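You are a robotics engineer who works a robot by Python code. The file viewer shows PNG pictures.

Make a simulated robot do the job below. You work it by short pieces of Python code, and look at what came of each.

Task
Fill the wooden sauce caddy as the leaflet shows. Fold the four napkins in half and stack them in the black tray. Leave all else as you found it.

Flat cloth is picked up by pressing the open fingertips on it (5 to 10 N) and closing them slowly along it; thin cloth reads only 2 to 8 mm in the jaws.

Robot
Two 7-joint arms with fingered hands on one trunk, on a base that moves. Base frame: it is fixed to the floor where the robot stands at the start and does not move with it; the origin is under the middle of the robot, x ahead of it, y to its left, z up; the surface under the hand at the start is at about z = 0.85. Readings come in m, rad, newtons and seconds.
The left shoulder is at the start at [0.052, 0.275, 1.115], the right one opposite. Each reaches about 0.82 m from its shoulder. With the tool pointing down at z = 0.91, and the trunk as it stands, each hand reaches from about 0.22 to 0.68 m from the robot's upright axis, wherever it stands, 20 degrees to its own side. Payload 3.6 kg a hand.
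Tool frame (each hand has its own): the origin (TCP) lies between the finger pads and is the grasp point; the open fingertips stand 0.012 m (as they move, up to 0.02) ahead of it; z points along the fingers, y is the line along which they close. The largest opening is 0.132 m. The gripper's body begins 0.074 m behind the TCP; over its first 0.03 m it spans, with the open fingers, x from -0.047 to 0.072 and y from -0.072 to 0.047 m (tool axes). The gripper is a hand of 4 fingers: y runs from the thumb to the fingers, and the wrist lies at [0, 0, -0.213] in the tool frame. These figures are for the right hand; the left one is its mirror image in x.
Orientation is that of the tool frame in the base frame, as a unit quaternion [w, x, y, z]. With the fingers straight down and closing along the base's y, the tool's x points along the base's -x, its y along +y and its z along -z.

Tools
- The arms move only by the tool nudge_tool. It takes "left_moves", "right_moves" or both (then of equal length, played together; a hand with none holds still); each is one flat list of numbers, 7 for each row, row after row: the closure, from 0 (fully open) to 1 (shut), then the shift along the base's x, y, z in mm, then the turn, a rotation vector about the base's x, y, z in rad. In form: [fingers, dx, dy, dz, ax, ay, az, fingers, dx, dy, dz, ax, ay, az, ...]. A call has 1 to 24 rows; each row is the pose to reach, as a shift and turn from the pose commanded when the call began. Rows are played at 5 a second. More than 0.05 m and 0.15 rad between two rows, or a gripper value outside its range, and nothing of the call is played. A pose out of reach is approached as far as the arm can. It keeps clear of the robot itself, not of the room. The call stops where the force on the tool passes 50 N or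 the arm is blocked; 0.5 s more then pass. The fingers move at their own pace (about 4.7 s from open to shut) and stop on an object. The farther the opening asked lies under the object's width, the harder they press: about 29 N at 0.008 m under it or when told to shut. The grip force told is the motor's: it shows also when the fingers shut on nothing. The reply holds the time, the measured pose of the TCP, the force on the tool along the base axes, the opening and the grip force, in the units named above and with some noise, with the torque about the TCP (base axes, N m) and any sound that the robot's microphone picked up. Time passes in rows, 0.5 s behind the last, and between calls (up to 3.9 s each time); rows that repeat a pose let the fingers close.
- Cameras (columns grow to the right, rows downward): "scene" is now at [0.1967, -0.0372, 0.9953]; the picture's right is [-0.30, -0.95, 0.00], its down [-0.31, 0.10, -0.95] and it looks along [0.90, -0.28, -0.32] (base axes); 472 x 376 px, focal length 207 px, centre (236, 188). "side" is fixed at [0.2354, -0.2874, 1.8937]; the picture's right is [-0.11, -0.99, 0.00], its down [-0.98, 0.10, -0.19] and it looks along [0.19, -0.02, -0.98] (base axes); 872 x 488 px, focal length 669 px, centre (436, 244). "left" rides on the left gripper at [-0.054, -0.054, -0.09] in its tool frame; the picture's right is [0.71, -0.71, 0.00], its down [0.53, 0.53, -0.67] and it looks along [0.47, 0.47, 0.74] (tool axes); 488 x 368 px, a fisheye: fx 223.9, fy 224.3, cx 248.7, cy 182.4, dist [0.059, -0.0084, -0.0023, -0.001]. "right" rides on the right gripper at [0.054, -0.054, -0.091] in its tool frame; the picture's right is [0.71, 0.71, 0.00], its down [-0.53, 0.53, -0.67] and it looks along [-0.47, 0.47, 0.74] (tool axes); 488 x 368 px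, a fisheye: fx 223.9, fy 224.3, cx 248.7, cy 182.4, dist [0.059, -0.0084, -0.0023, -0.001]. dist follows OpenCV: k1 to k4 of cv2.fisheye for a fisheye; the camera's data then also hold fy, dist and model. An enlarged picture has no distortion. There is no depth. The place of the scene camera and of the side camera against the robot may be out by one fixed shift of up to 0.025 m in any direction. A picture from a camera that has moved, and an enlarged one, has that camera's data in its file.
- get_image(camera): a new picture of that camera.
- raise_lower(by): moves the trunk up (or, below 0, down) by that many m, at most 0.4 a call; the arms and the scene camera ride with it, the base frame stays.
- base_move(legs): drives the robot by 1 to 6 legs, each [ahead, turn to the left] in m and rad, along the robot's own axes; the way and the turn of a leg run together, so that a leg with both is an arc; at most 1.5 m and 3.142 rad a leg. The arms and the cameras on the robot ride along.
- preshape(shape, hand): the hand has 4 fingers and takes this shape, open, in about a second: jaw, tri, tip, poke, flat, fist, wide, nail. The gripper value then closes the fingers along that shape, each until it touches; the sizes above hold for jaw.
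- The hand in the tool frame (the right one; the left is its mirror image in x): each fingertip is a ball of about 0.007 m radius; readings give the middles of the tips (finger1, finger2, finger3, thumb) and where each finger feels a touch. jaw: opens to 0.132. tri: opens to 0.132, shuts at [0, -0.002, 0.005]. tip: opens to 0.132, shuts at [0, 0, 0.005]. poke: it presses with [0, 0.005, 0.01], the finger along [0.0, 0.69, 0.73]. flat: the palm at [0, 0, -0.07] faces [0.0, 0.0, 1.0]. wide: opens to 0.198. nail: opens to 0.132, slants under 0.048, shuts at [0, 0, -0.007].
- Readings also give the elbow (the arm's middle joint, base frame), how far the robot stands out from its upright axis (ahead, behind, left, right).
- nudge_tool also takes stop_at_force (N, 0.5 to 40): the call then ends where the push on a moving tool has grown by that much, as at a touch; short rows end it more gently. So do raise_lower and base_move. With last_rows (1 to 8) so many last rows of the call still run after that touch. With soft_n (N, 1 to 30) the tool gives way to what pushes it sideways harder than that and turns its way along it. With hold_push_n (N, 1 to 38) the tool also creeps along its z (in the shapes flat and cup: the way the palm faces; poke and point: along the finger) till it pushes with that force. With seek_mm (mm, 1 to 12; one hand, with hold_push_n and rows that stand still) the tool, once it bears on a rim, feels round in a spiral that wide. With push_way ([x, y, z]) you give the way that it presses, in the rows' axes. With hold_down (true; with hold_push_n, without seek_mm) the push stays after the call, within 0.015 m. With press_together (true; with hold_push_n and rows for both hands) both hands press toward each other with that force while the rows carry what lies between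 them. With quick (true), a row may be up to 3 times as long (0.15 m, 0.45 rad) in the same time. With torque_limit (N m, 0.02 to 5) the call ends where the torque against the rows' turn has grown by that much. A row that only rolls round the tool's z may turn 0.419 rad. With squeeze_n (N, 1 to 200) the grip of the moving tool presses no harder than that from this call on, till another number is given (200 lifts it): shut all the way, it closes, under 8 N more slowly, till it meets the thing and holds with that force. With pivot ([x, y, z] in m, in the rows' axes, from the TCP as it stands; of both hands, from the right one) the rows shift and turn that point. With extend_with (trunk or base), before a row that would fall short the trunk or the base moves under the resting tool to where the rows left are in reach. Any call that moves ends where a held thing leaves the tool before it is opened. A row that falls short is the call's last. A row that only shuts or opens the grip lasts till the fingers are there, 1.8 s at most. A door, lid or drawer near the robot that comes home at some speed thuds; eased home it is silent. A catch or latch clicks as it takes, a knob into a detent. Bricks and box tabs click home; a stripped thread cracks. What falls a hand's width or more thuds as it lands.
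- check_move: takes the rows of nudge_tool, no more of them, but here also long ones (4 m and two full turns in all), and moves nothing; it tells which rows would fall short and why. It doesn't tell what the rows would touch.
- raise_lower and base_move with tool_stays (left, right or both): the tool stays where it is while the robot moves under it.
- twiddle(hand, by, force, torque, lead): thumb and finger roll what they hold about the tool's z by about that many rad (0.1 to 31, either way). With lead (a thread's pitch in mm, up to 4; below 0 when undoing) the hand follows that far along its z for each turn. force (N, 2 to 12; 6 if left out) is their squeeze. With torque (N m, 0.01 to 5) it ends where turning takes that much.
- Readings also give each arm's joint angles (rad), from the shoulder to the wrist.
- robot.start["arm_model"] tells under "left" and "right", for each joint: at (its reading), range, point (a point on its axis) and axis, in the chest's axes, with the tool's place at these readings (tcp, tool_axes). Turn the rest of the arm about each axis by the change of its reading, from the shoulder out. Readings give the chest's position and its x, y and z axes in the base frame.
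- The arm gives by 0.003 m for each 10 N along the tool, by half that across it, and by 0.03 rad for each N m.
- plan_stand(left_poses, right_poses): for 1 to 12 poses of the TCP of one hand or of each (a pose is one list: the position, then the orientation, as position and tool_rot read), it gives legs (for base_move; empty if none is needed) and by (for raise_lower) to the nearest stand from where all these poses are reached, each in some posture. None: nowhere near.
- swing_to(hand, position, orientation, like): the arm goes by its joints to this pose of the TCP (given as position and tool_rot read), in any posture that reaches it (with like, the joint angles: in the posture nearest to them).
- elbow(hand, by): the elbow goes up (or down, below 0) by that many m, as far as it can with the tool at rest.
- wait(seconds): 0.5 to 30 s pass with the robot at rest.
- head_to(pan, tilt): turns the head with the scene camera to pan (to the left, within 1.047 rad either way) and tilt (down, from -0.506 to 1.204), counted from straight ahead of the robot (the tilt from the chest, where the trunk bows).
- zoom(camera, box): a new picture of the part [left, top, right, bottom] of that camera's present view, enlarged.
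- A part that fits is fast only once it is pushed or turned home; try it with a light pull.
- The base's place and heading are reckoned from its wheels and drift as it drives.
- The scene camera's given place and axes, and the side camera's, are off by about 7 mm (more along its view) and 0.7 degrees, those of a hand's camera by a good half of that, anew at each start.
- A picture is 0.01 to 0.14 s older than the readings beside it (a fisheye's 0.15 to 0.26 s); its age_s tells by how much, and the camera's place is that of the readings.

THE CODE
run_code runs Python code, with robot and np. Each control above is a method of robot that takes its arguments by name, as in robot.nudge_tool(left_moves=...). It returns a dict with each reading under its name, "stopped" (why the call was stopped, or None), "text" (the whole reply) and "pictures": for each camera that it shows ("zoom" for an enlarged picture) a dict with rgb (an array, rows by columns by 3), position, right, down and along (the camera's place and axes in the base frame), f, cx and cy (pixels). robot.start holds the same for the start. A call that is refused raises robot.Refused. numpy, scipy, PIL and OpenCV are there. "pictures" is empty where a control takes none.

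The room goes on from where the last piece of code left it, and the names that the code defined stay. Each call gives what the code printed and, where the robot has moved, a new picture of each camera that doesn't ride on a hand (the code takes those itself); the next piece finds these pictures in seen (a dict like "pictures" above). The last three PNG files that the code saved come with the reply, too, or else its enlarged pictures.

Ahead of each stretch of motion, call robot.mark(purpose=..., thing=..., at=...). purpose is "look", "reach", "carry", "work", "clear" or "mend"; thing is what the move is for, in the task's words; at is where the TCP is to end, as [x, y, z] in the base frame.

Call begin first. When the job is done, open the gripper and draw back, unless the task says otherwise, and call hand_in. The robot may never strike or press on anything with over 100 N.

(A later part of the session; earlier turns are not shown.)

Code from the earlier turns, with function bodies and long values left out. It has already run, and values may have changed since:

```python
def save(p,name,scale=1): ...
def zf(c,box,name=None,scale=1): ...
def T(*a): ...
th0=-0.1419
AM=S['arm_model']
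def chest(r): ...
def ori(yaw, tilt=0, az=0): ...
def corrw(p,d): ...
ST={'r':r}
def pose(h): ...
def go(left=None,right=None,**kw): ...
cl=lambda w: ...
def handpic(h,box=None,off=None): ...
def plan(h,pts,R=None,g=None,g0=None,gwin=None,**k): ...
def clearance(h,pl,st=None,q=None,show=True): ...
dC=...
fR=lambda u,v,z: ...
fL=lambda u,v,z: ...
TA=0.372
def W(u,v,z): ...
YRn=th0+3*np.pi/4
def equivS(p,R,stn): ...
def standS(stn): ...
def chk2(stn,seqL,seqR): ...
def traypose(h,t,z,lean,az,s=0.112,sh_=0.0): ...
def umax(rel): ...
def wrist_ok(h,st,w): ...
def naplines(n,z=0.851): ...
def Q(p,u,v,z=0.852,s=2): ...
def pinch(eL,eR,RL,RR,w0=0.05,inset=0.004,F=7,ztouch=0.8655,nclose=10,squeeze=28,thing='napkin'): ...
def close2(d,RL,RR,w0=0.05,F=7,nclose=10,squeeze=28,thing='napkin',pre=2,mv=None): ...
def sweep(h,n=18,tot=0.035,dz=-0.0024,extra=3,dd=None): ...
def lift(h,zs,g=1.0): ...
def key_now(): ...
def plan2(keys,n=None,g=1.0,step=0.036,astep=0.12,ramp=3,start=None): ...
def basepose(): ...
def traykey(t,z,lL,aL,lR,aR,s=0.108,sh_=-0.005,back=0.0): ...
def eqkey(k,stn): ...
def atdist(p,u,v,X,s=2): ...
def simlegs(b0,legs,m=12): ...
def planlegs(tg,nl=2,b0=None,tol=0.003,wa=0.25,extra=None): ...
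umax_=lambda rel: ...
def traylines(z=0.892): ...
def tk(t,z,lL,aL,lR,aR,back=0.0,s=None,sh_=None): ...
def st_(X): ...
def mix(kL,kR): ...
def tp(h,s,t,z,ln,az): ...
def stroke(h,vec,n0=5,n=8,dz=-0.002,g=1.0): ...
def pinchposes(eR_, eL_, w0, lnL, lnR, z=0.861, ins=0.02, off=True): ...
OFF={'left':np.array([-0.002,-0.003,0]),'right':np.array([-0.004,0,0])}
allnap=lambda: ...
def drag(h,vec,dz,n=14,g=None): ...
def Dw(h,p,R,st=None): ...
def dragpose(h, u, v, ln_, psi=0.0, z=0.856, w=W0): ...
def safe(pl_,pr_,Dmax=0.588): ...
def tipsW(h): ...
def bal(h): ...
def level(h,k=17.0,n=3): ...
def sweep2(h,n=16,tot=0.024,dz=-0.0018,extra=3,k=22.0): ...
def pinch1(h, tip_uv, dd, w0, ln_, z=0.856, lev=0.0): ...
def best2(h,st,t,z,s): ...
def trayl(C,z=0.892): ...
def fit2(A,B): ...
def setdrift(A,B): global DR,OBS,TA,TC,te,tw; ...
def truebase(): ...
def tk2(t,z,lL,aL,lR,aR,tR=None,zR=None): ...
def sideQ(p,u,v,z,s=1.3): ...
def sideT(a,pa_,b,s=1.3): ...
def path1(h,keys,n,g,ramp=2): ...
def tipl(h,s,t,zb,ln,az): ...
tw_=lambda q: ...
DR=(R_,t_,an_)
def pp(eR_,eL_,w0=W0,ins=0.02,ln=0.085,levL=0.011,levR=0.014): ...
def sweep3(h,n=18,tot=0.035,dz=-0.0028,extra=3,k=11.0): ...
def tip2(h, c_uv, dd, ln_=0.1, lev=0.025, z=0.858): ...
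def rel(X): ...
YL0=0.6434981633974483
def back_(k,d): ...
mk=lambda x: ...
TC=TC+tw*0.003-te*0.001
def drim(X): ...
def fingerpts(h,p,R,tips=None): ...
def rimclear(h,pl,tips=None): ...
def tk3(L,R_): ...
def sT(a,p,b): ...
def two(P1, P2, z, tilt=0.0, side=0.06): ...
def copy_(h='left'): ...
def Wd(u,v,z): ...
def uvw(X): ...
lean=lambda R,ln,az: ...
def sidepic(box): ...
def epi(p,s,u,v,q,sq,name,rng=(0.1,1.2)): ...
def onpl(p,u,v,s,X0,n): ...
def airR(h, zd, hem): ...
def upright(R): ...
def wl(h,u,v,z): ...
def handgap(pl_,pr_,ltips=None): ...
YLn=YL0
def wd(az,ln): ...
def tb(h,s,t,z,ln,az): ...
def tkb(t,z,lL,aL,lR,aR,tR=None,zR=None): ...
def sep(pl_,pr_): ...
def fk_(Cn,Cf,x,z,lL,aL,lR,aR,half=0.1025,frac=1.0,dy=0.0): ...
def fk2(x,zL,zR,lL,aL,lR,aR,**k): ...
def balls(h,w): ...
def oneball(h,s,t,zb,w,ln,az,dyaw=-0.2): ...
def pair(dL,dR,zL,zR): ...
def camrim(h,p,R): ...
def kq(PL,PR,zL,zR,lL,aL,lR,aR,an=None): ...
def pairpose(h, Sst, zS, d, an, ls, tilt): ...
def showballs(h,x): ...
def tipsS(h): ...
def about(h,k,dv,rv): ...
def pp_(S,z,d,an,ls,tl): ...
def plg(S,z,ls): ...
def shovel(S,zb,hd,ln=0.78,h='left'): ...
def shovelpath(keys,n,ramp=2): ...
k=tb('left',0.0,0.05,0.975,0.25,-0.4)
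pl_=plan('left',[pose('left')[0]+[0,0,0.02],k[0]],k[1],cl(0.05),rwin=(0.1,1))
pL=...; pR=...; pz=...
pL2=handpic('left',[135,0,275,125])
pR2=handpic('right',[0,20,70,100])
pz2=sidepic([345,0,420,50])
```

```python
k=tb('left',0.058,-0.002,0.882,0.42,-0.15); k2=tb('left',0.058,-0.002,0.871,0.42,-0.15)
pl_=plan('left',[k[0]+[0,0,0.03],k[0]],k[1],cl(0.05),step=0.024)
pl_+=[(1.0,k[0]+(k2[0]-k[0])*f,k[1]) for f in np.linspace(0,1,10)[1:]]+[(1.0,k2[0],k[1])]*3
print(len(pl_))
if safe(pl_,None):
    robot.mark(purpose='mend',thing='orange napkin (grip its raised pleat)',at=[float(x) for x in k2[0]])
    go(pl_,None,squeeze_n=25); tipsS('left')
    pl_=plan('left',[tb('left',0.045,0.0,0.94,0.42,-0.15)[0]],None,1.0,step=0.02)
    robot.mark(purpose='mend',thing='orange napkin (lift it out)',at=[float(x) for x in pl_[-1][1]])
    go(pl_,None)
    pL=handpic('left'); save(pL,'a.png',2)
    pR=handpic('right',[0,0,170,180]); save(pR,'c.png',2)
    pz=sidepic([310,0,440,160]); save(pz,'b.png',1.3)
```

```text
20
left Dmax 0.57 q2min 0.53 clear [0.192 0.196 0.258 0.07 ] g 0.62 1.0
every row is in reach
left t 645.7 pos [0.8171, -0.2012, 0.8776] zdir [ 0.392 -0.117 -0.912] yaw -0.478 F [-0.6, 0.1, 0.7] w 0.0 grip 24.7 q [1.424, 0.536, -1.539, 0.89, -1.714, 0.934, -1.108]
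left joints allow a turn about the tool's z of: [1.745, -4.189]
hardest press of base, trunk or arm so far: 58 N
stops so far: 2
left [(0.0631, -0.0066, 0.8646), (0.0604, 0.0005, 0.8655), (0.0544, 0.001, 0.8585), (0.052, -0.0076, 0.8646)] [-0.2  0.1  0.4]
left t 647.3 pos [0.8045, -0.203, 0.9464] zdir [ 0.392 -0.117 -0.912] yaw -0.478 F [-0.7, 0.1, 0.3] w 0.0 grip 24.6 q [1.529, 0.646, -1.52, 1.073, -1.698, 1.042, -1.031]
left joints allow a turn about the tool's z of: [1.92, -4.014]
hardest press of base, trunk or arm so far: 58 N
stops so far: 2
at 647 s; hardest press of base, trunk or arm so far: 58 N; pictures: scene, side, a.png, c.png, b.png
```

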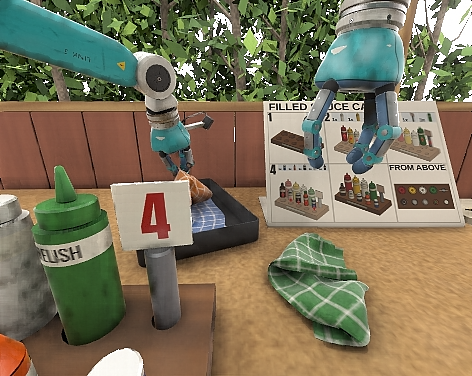

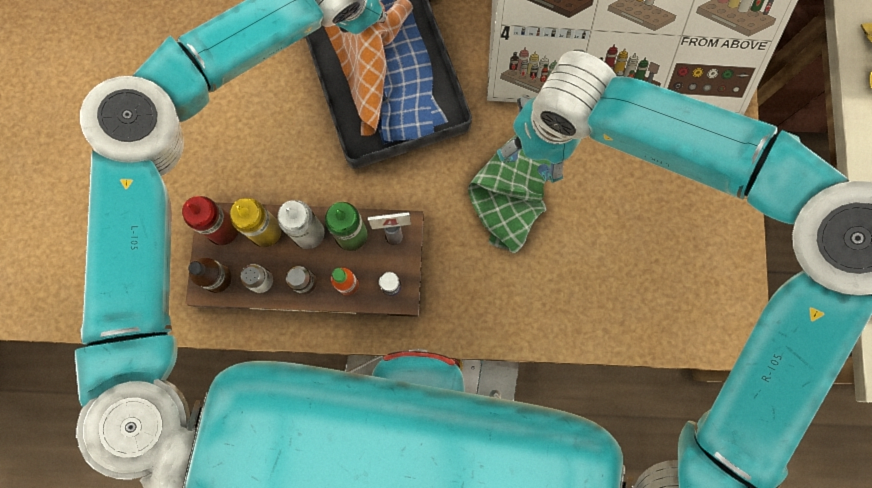

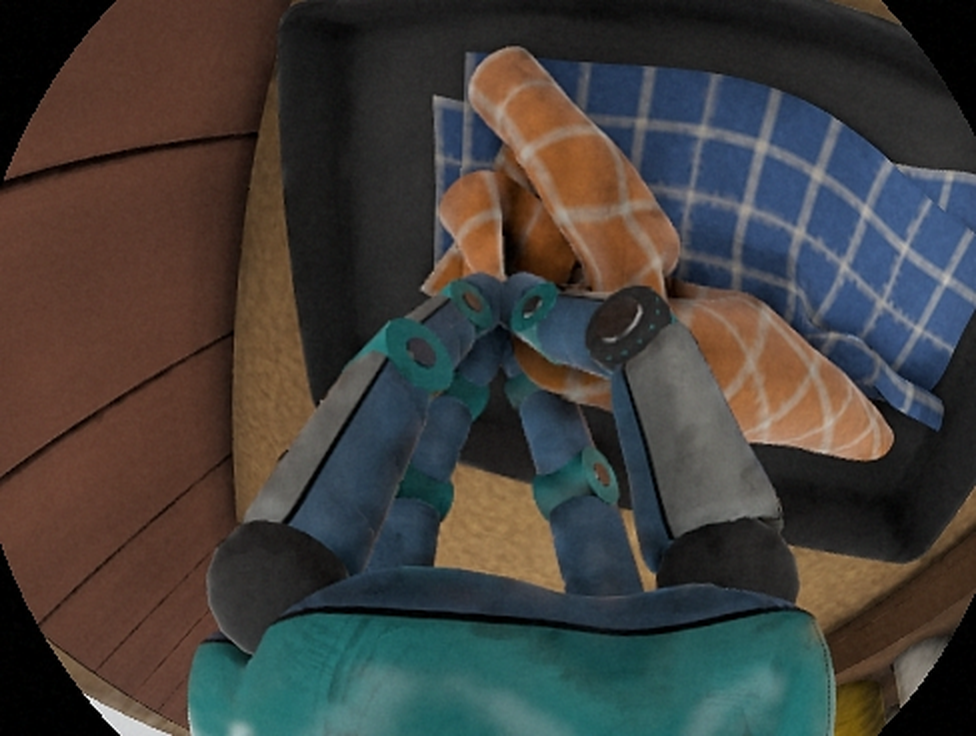

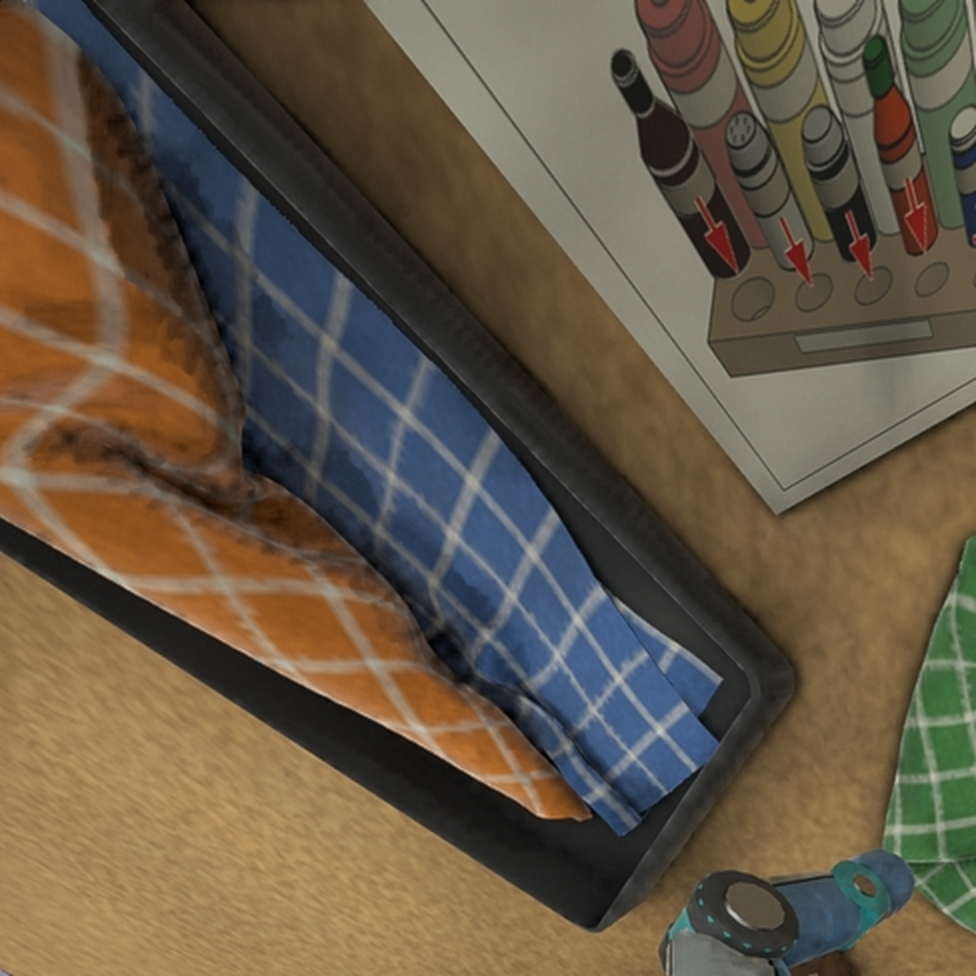

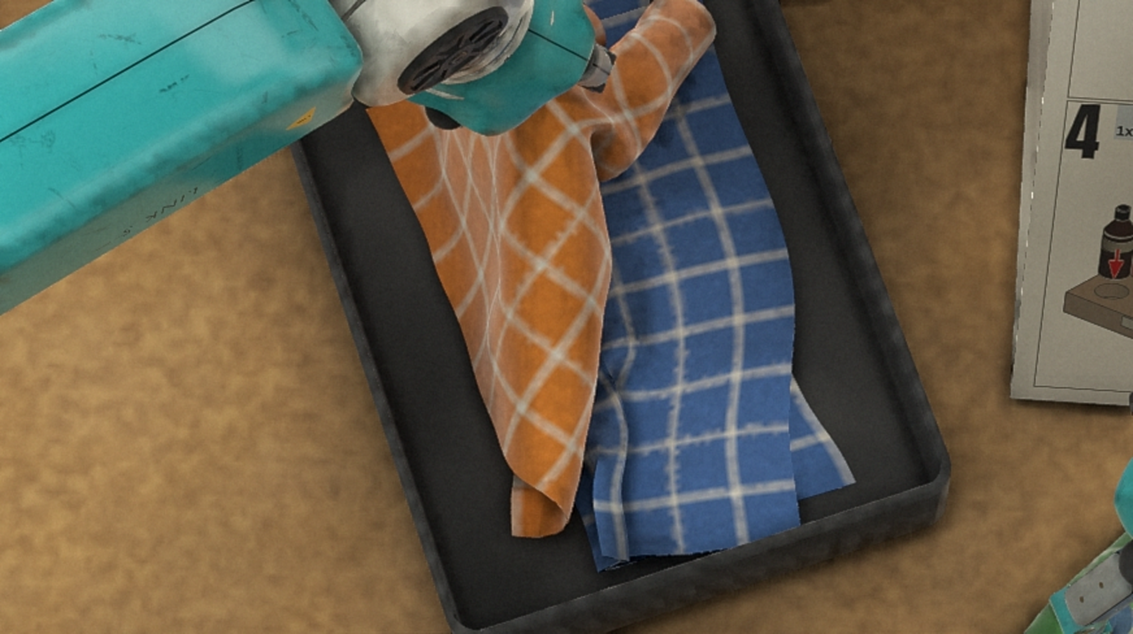

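```python
k1=tb('left',0.0,0.02,1.08,0.25,-0.2); k2=(wl('left',0.635,-0.22,1.215),lean(ori(YLn+TA-np.pi/2),0.1,-0.6))
pl_=path1('left',[k1,k2],15,1.0)
pr_=path1('right',[(wl('right',0.50,-0.44,1.10),lean(ori(YRn-0.9),0.7,0.7))],10,cl(0.055)); pr_+=[pr_[-1]]*5
print(handgap(pl_,pr_))
if safe(pl_,pr_):
    robot.mark(purpose='mend',thing='orange napkin (hang it free)',at=[float(x) for x in pl_[-1][1]])
    go(pl_,pr_)
    ST['r']=robot.wait(seconds=0.5)
    pz=sidepic([300,0,540,175]); save(pz,'a.png',1.3)
    ps=corrw(zf('scene',[130,0,350,200]),dC); save(ps,'b.png',2)
    pR=handpic('right'); save(pR,'c.png',2)
```

```text
[0.219 0.232 0.246 0.259 0.272 0.284 0.293 0.292 0.288 0.277 0.262 0.247 0.23  0.215 0.207]
left Dmax 0.547 q2min 0.62 clear [0.214 0.223 0.29  0.119] g 1.0 1.0
right Dmax 0.433 q2min 0.79 clear [0.158 0.135 0.258 0.236] g 0.58 0.58
every row is in reach
left t 650.8 pos [0.6225, -0.2789, 1.2151] zdir [ 0.073 -0.062 -0.995] yaw -0.499 F [-0.5, 0.3, 0.0] w 0.0 grip 24.7 q [2.023, 0.616, -1.332, 1.129, -1.194, 1.738, -0.859]
right t 650.8 pos [0.4726, -0.4893, 1.1001] zdir [ 0.545  0.342 -0.765] yaw 1.183 F [-0.2, 0.3, -0.8] w 0.0546 grip 0.1 q [2.063, 1.438, -1.82, 2.389, -1.655, 0.672, 1.52]
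left joints allow a turn about the tool's z of: [2.094, -4.363]
right joints allow a turn about the tool's z of: [1.396, -4.538]
hardest press of base, trunk or arm so far: 58 N
stops so far: 2
at 652 s; hardest press of base, trunk or arm so far: 58 N; pictures: scene, side, a.png, b.png, c.png
```

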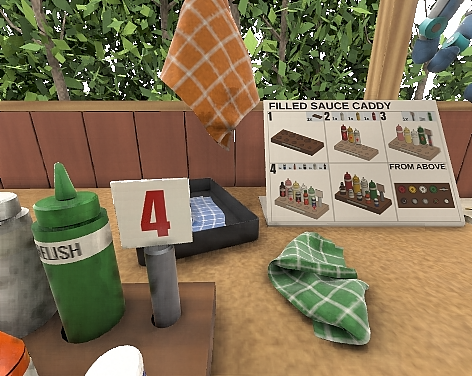

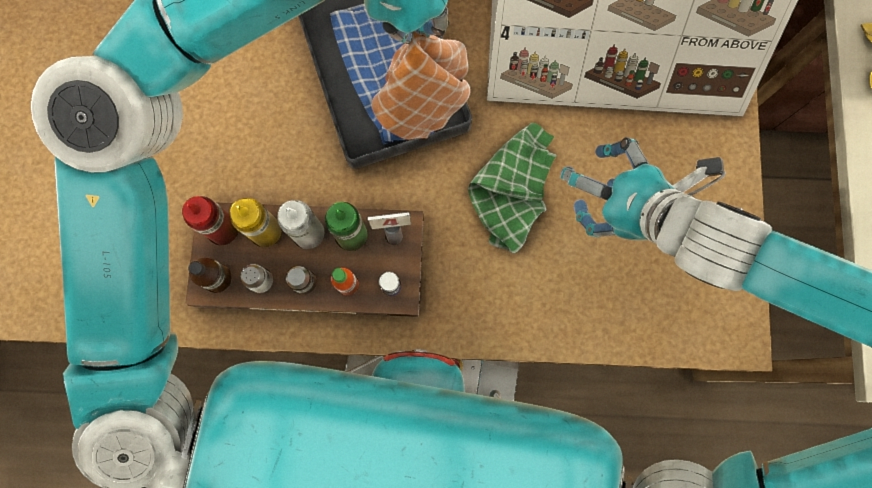

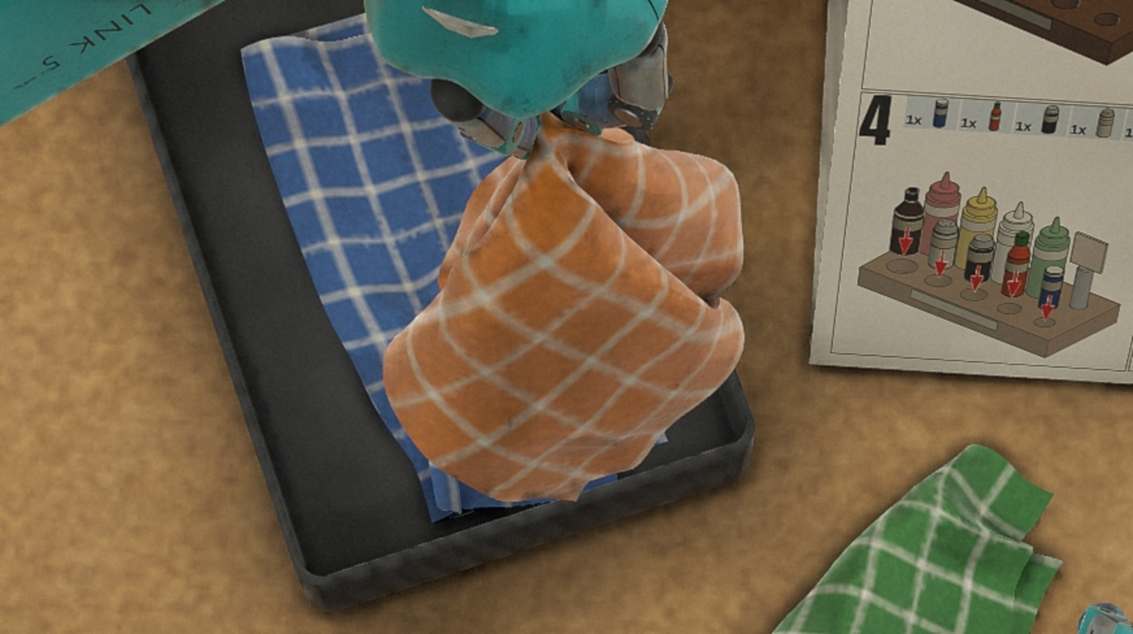

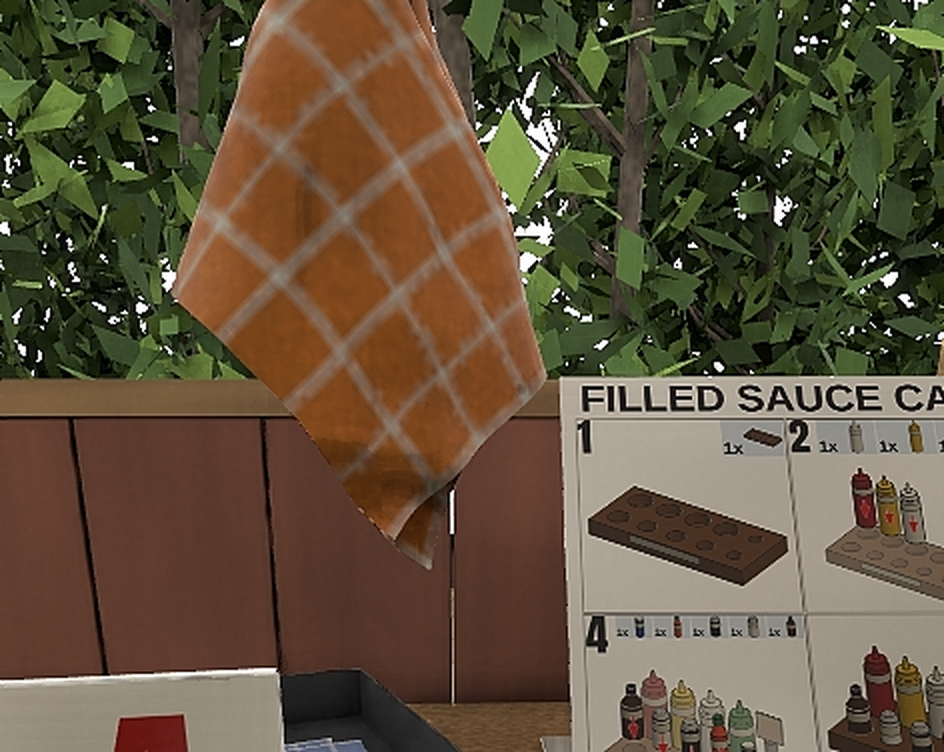

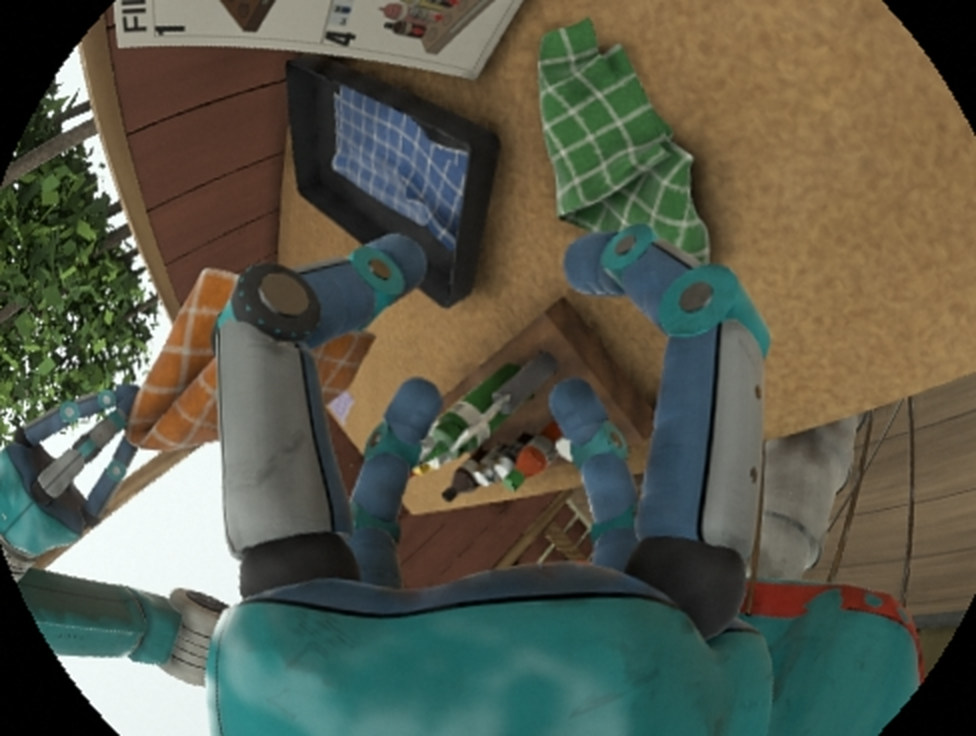

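```python
pL=handpic('left'); save(pL,'a.png',2)
pR2=handpic('right',[40,110,200,260]); save(pR2,'b.png',2)
X,e=T((ps,2,393,541),(pz,1.3,577,500)); print(X,uvw(X),e)
X,e=T((ps,2,430,570),(pR,2,375,335)); print(X,uvw(X),e)
X,e=T((ps,2,393,541),(pR,2,375,335)); print(X,uvw(X),e)
```

```text
[ 0.5625 -0.2878  1.0341] [ 0.577 -0.231] [1.2 1.2]
[ 0.5556 -0.2984  1.0309] [ 0.571 -0.242] [6.2 6.2]
[ 0.5588 -0.289   1.034 ] [ 0.573 -0.233] [0.5 0.5]
at 652 s; hardest press of base, trunk or arm so far: 58 N; pictures: a.png, b.png
```

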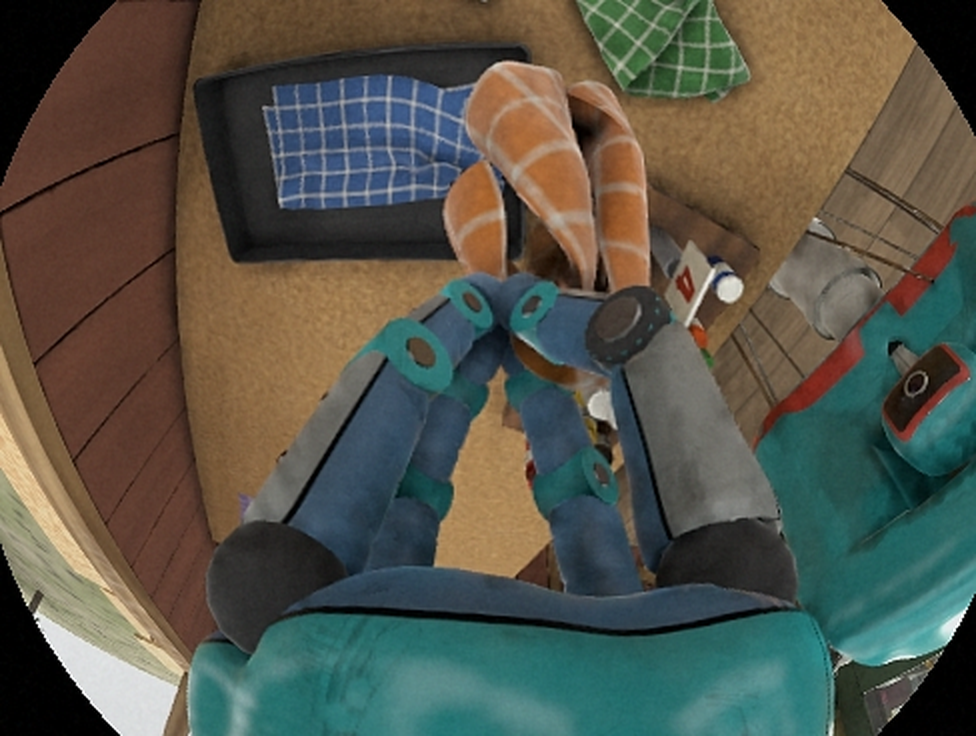

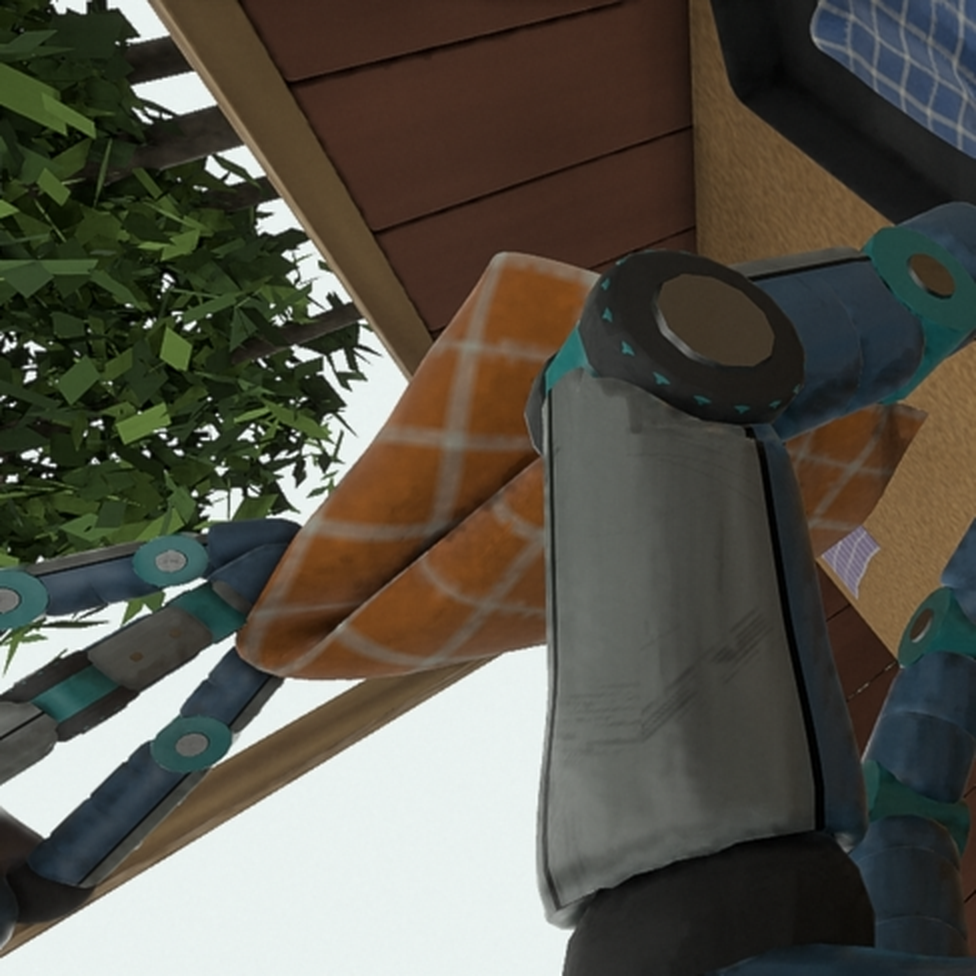

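```python
import inspect
ps=corrw(zf('scene',[136,0,372,300]),dC); save(ps,'a.png',1.5); print(ps['rgb'].shape)
pz=sidepic([300,0,700,330]); save(pz,'b.png',1.3); print(pz['rgb'].shape)
pr=handpic('right'); save(pr,'c.png',2)
print(pose('left'),pose('right')); print(ST['r']['text'])
```

```text
(376, 472, 3)
(488, 872, 3)
(array([ 0.6229, -0.2786,  1.215 ]), Rotation.from_matrix(array([[-0.8751,  0.4781,  0.0749],
                            [ 0.4744,  0.8781, -0.0623],
                            [-0.0955, -0.019 , -0.9952]]))) (array([ 0.4725, -0.4892,  1.1001]), Rotation.from_matrix(array([[-0.1088, -0.8313,  0.5451],
                            [-0.8763,  0.3391,  0.3422],
                            [-0.4693, -0.4404, -0.7653]])))
time: 651.5
left_position: [0.6229, -0.2786, 1.215]
left_tool_rot: [0.044, 0.246, 0.968, -0.021]
left_force: [-0.6, 0.6, 0.0]
left_mean force: [-0.71, 0.45, -0.01]
left_wrist_torque: [-0.1, -0.11, -0.01]
left_gripper_width: 0.0
left_grasp_force: 25.9
left_shape: jaw
left_fingertips: [[-0.0063, 0.0003, 0.0094], [-0.0003, 0.0036, 0.006], [0.0067, -0.0007, 0.0103], [0.0001, -0.0081, 0.0058]]
left_joint angles: [2.023, 0.616, -1.332, 1.129, -1.194, 1.738, -0.86]
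left_elbow: [0.486, -0.0149, 1.345]
right_position: [0.4725, -0.4892, 1.1001]
right_tool_rot: [0.341, -0.574, 0.744, -0.033]
right_force: [-0.3, 0.3, -0.8]
right_mean force: [-0.21, 0.31, -0.74]
right_wrist_torque: [-0.01, -0.09, -0.03]
right_gripper_width: 0.0546
right_grasp_force: 0.1
right_shape: jaw
right_fingertips: [[0.0341, 0.0005, 0.0049], [0.0005, 0.0339, 0.0056], [-0.0339, 0.0003, 0.0057], [-0.0007, -0.0338, 0.0054]]
right_joint angles: [2.063, 1.438, -1.82, 2.389, -1.655, 0.672, 1.52]
right_elbow: [0.1811, -0.7801, 1.3389]
trunk travel left (down, up): [-0.446, 0.23]
robot x, y, heading: [0.1097, -0.241, -0.216]
stands out: [0.56, 0.26, 0.37, 0.59]
chest position: [0.1155, -0.2398, 1.169]
chest axes: [[0.9756, -0.2183, -0.0229], [0.2183, 0.9759, 0.0], [0.0223, -0.005, 0.9997]]
head pan, tilt: [0.101, 0.3]
hardest press of base, trunk or arm so far: 58 N
stops so far: 2
at 652 s; hardest press of base, trunk or arm so far: 58 N; pictures: a.png, b.png, c.png
```

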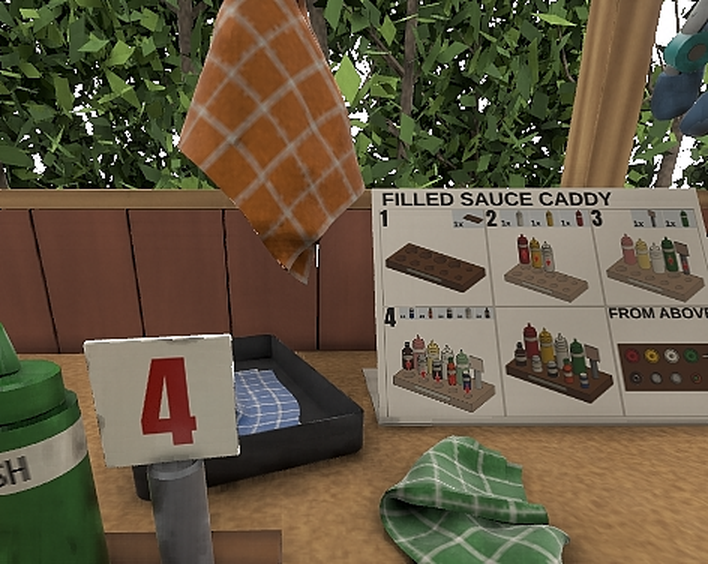

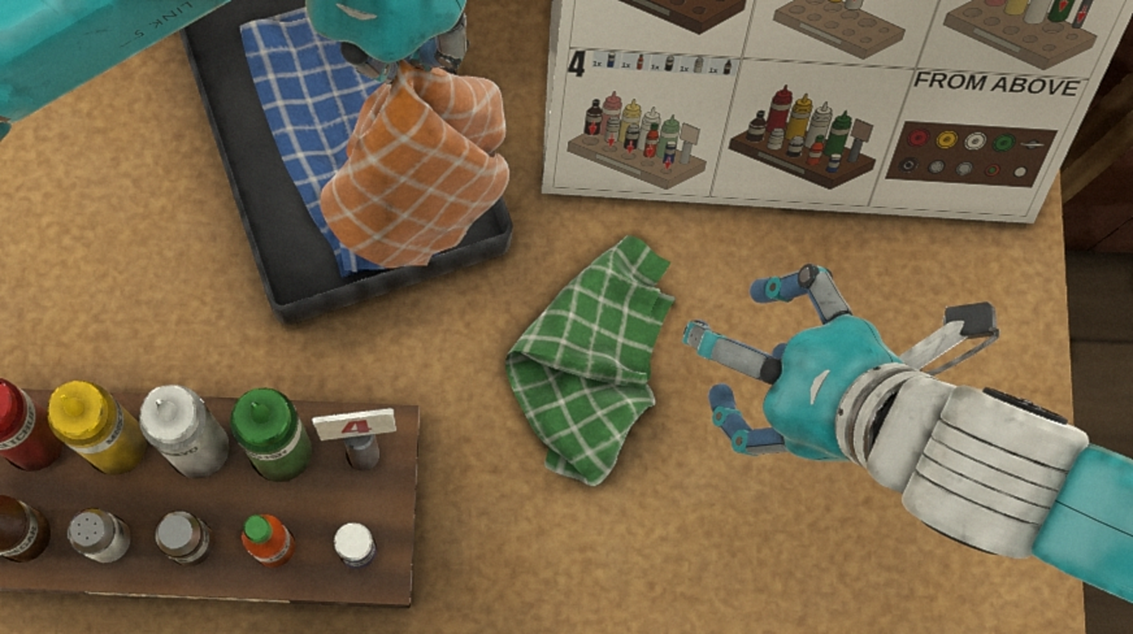

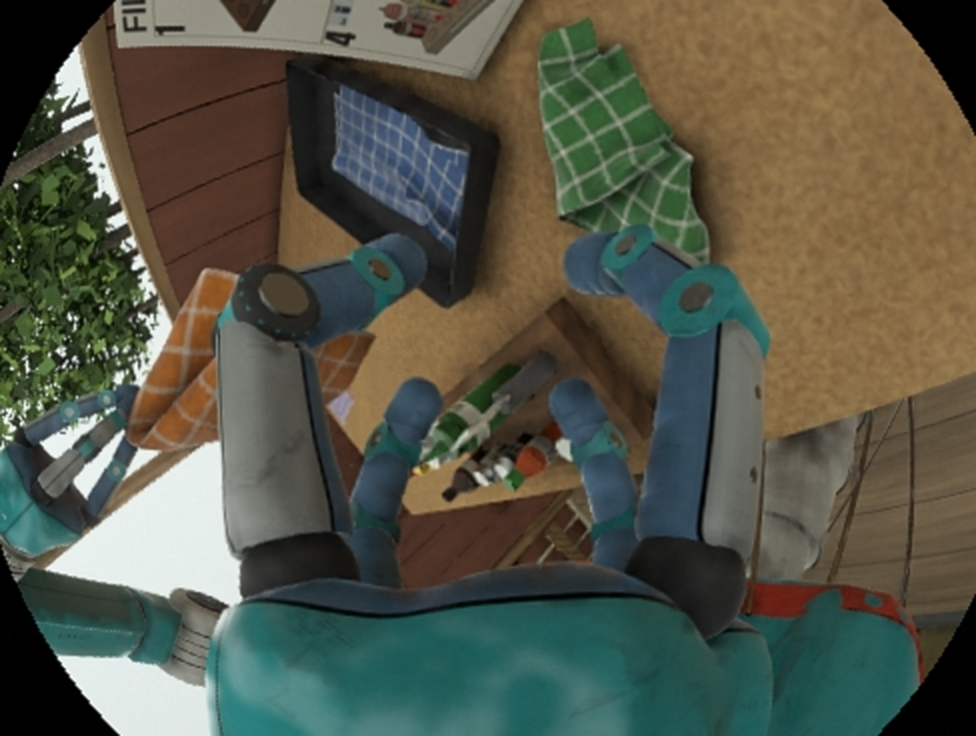

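```python
pl=handpic('left'); save(pl,'a.png',2)
print(AM['left']['range'],AM['right']['range'])
print(OFF,YL0,YRn,TA,TC,th0,DR)
```

```text
[[-1.15192, 2.96706], [-0.40143, 2.56563], [-2.56563, 2.56563], [0.03491, 2.51327], [-2.86234, 2.86234], [-2.00713, 2.00713], [-3.00197, 3.00197]] [[-1.15192, 2.96706], [-0.40143, 2.56563], [-2.56563, 2.56563], [0.03491, 2.51327], [-2.86234, 2.86234], [-2.00713, 2.00713], [-3.00197, 3.00197]]
{'left': array([-0.002, -0.003,  0.   ]), 'right': array([-0.004,  0.   ,  0.   ])} 0.6434981633974483 2.2142944901923447 0.43064664409277076 [ 0.785  -0.1096] -0.1419 (array([[ 0.9983, -0.0576],
       [ 0.0576,  0.9983]]), array([ 0.0083, -0.0078]), np.float64(0.05764664409277074))
at 652 s; hardest press of base, trunk or arm so far: 58 N; pictures: a.png
```

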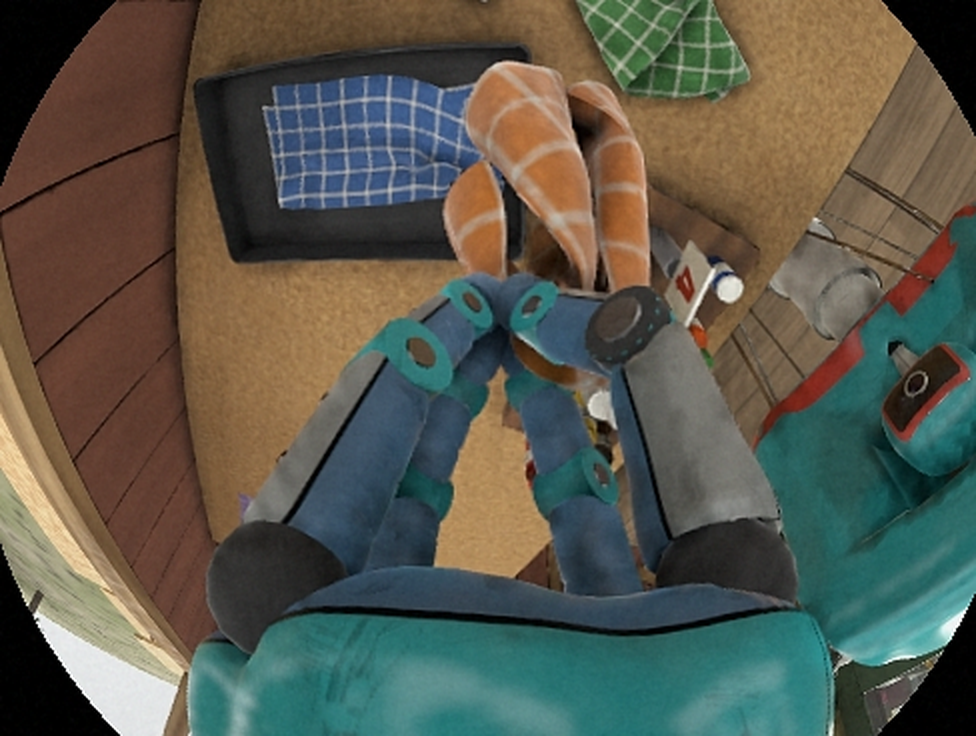

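```python
ps=corrw(zf('scene',[180,0,280,165]),dC); save(ps,'a.png',2.5); print(ps['rgb'].shape)
pz=sidepic([400,25,520,160]); save(pz,'b.png',2); print(pz['rgb'].shape)
print(chest(ST['r'])[0]+chest(ST['r'])[1].apply(AM['left']['point'][1]),chest(ST['r'])[0]+chest(ST['r'])[1].apply(AM['right']['point'][1]))
```

```text
(376, 472, 3)
(488, 872, 3)
[0.2132 0.0199 1.1949] [ 0.0936 -0.5171  1.1928]
at 652 s; hardest press of base, trunk or arm so far: 58 N; pictures: a.png, b.png
```

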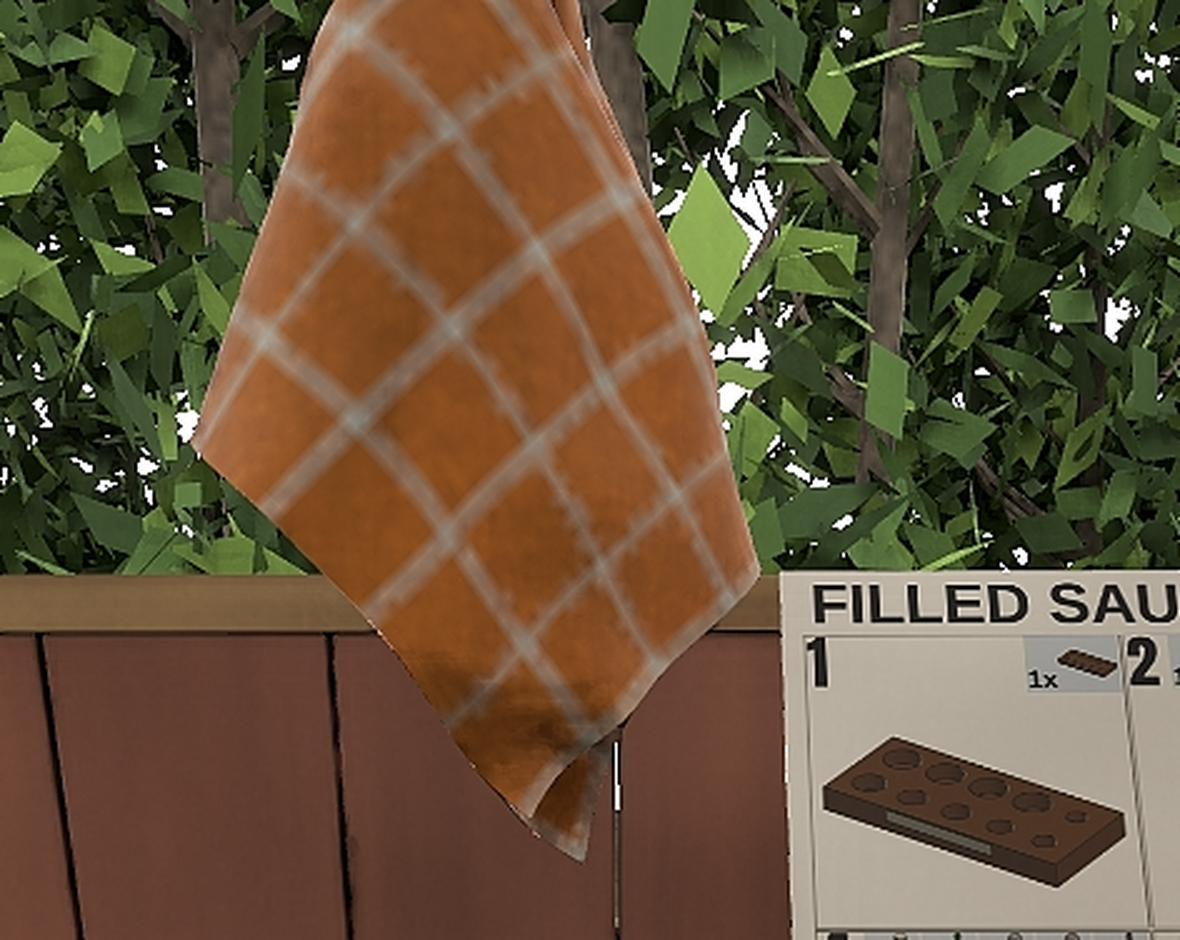

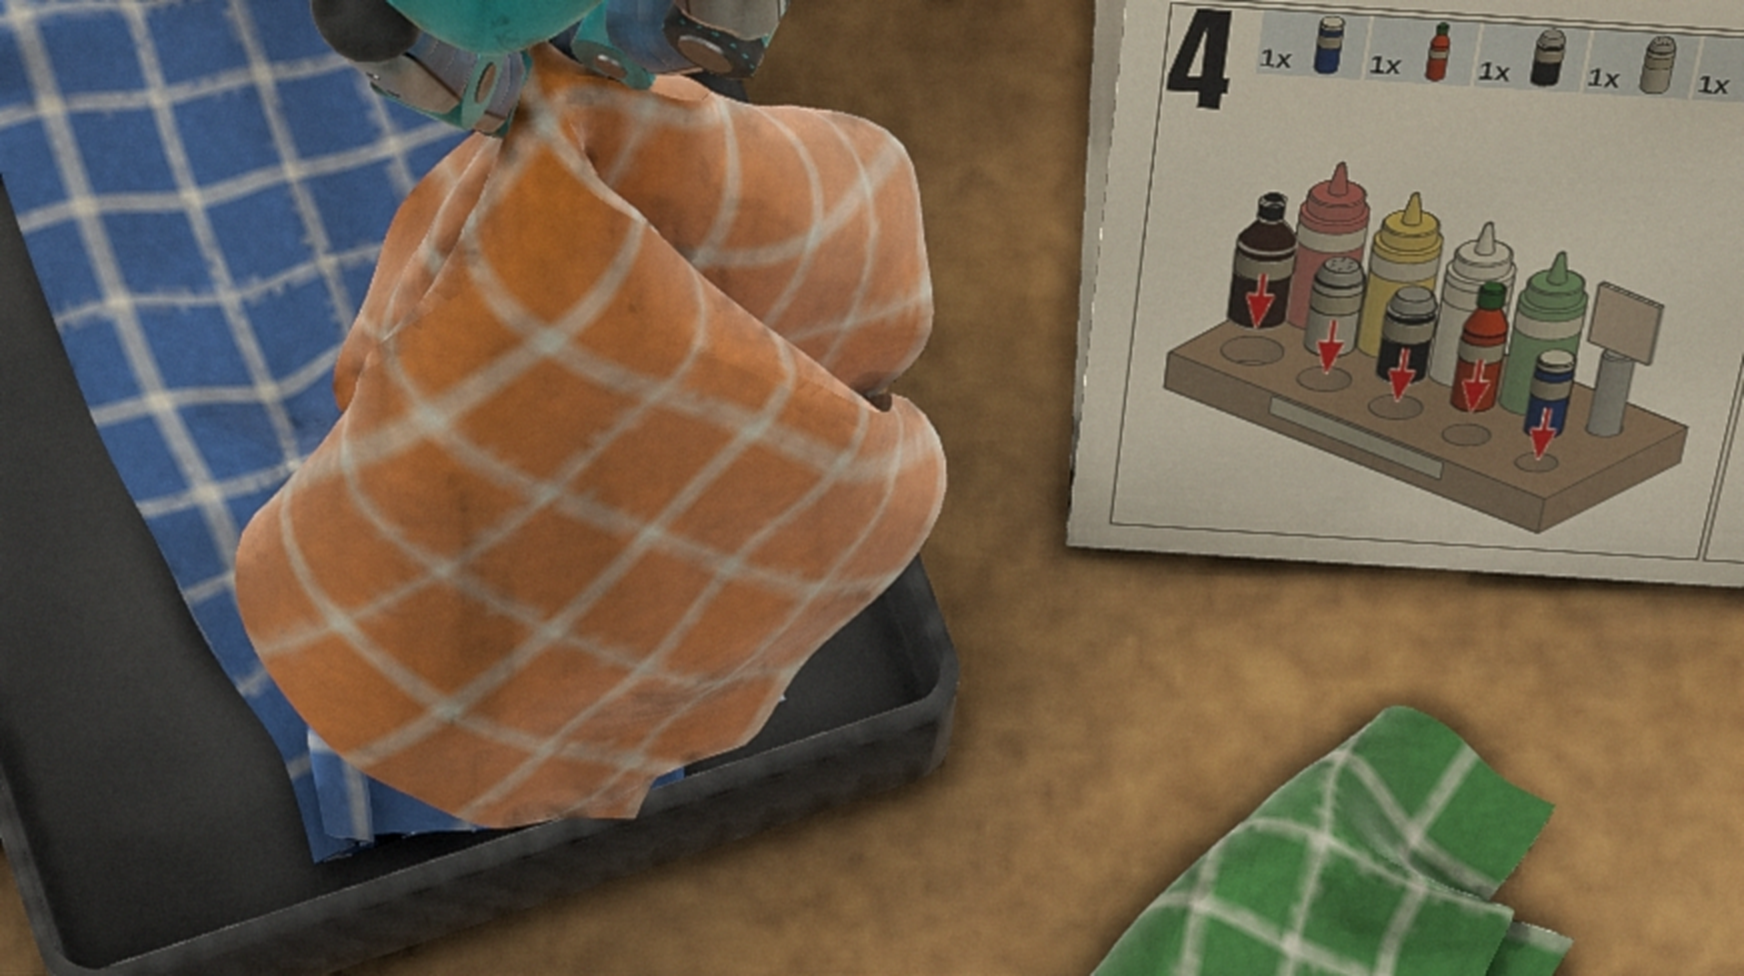

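```python
P={}
for k,(a,b) in dict(c=((527,822),(637,818)),e1a=((370,617),(465,818)),e1b=((270,515),(350,765)),p11=((450,540),(548,750)),p21=((357,418),(450,713)),p12=((538,447),(645,668)),p22=((455,328),(552,632)),p13=((605,380),(727,568)),p02=((600,565),(690,690))).items():
    X,e=T((ps,2.5,*a),(pz,2,*b)); P[k]=X; print(k,X.round(3),e)
for k,pt in dict(e2a=(660,665),e2b=(730,603)).items(): pass
epi(ps,2.5,660,665,pz,2,'a.png')
```

```text
c [ 0.562 -0.291  1.034] [2. 2.]
e1a [ 0.548 -0.261  1.075] [2.1 2.1]
e1b [ 0.551 -0.243  1.093] [1.8 1.8]
p11 [ 0.554 -0.276  1.089] [1.6 1.6]
p21 [ 0.553 -0.26   1.11 ] [2.1 2.1]
p12 [ 0.561 -0.294  1.108] [1.1 1.1]
p22 [ 0.56  -0.279  1.128] [1.4 1.4]
p13 [ 0.572 -0.308  1.123] [0.8 0.8]
p02 [ 0.565 -0.304  1.086] [1.5 1.5]
at 652 s; hardest press of base, trunk or arm so far: 58 N; pictures: a.png
```

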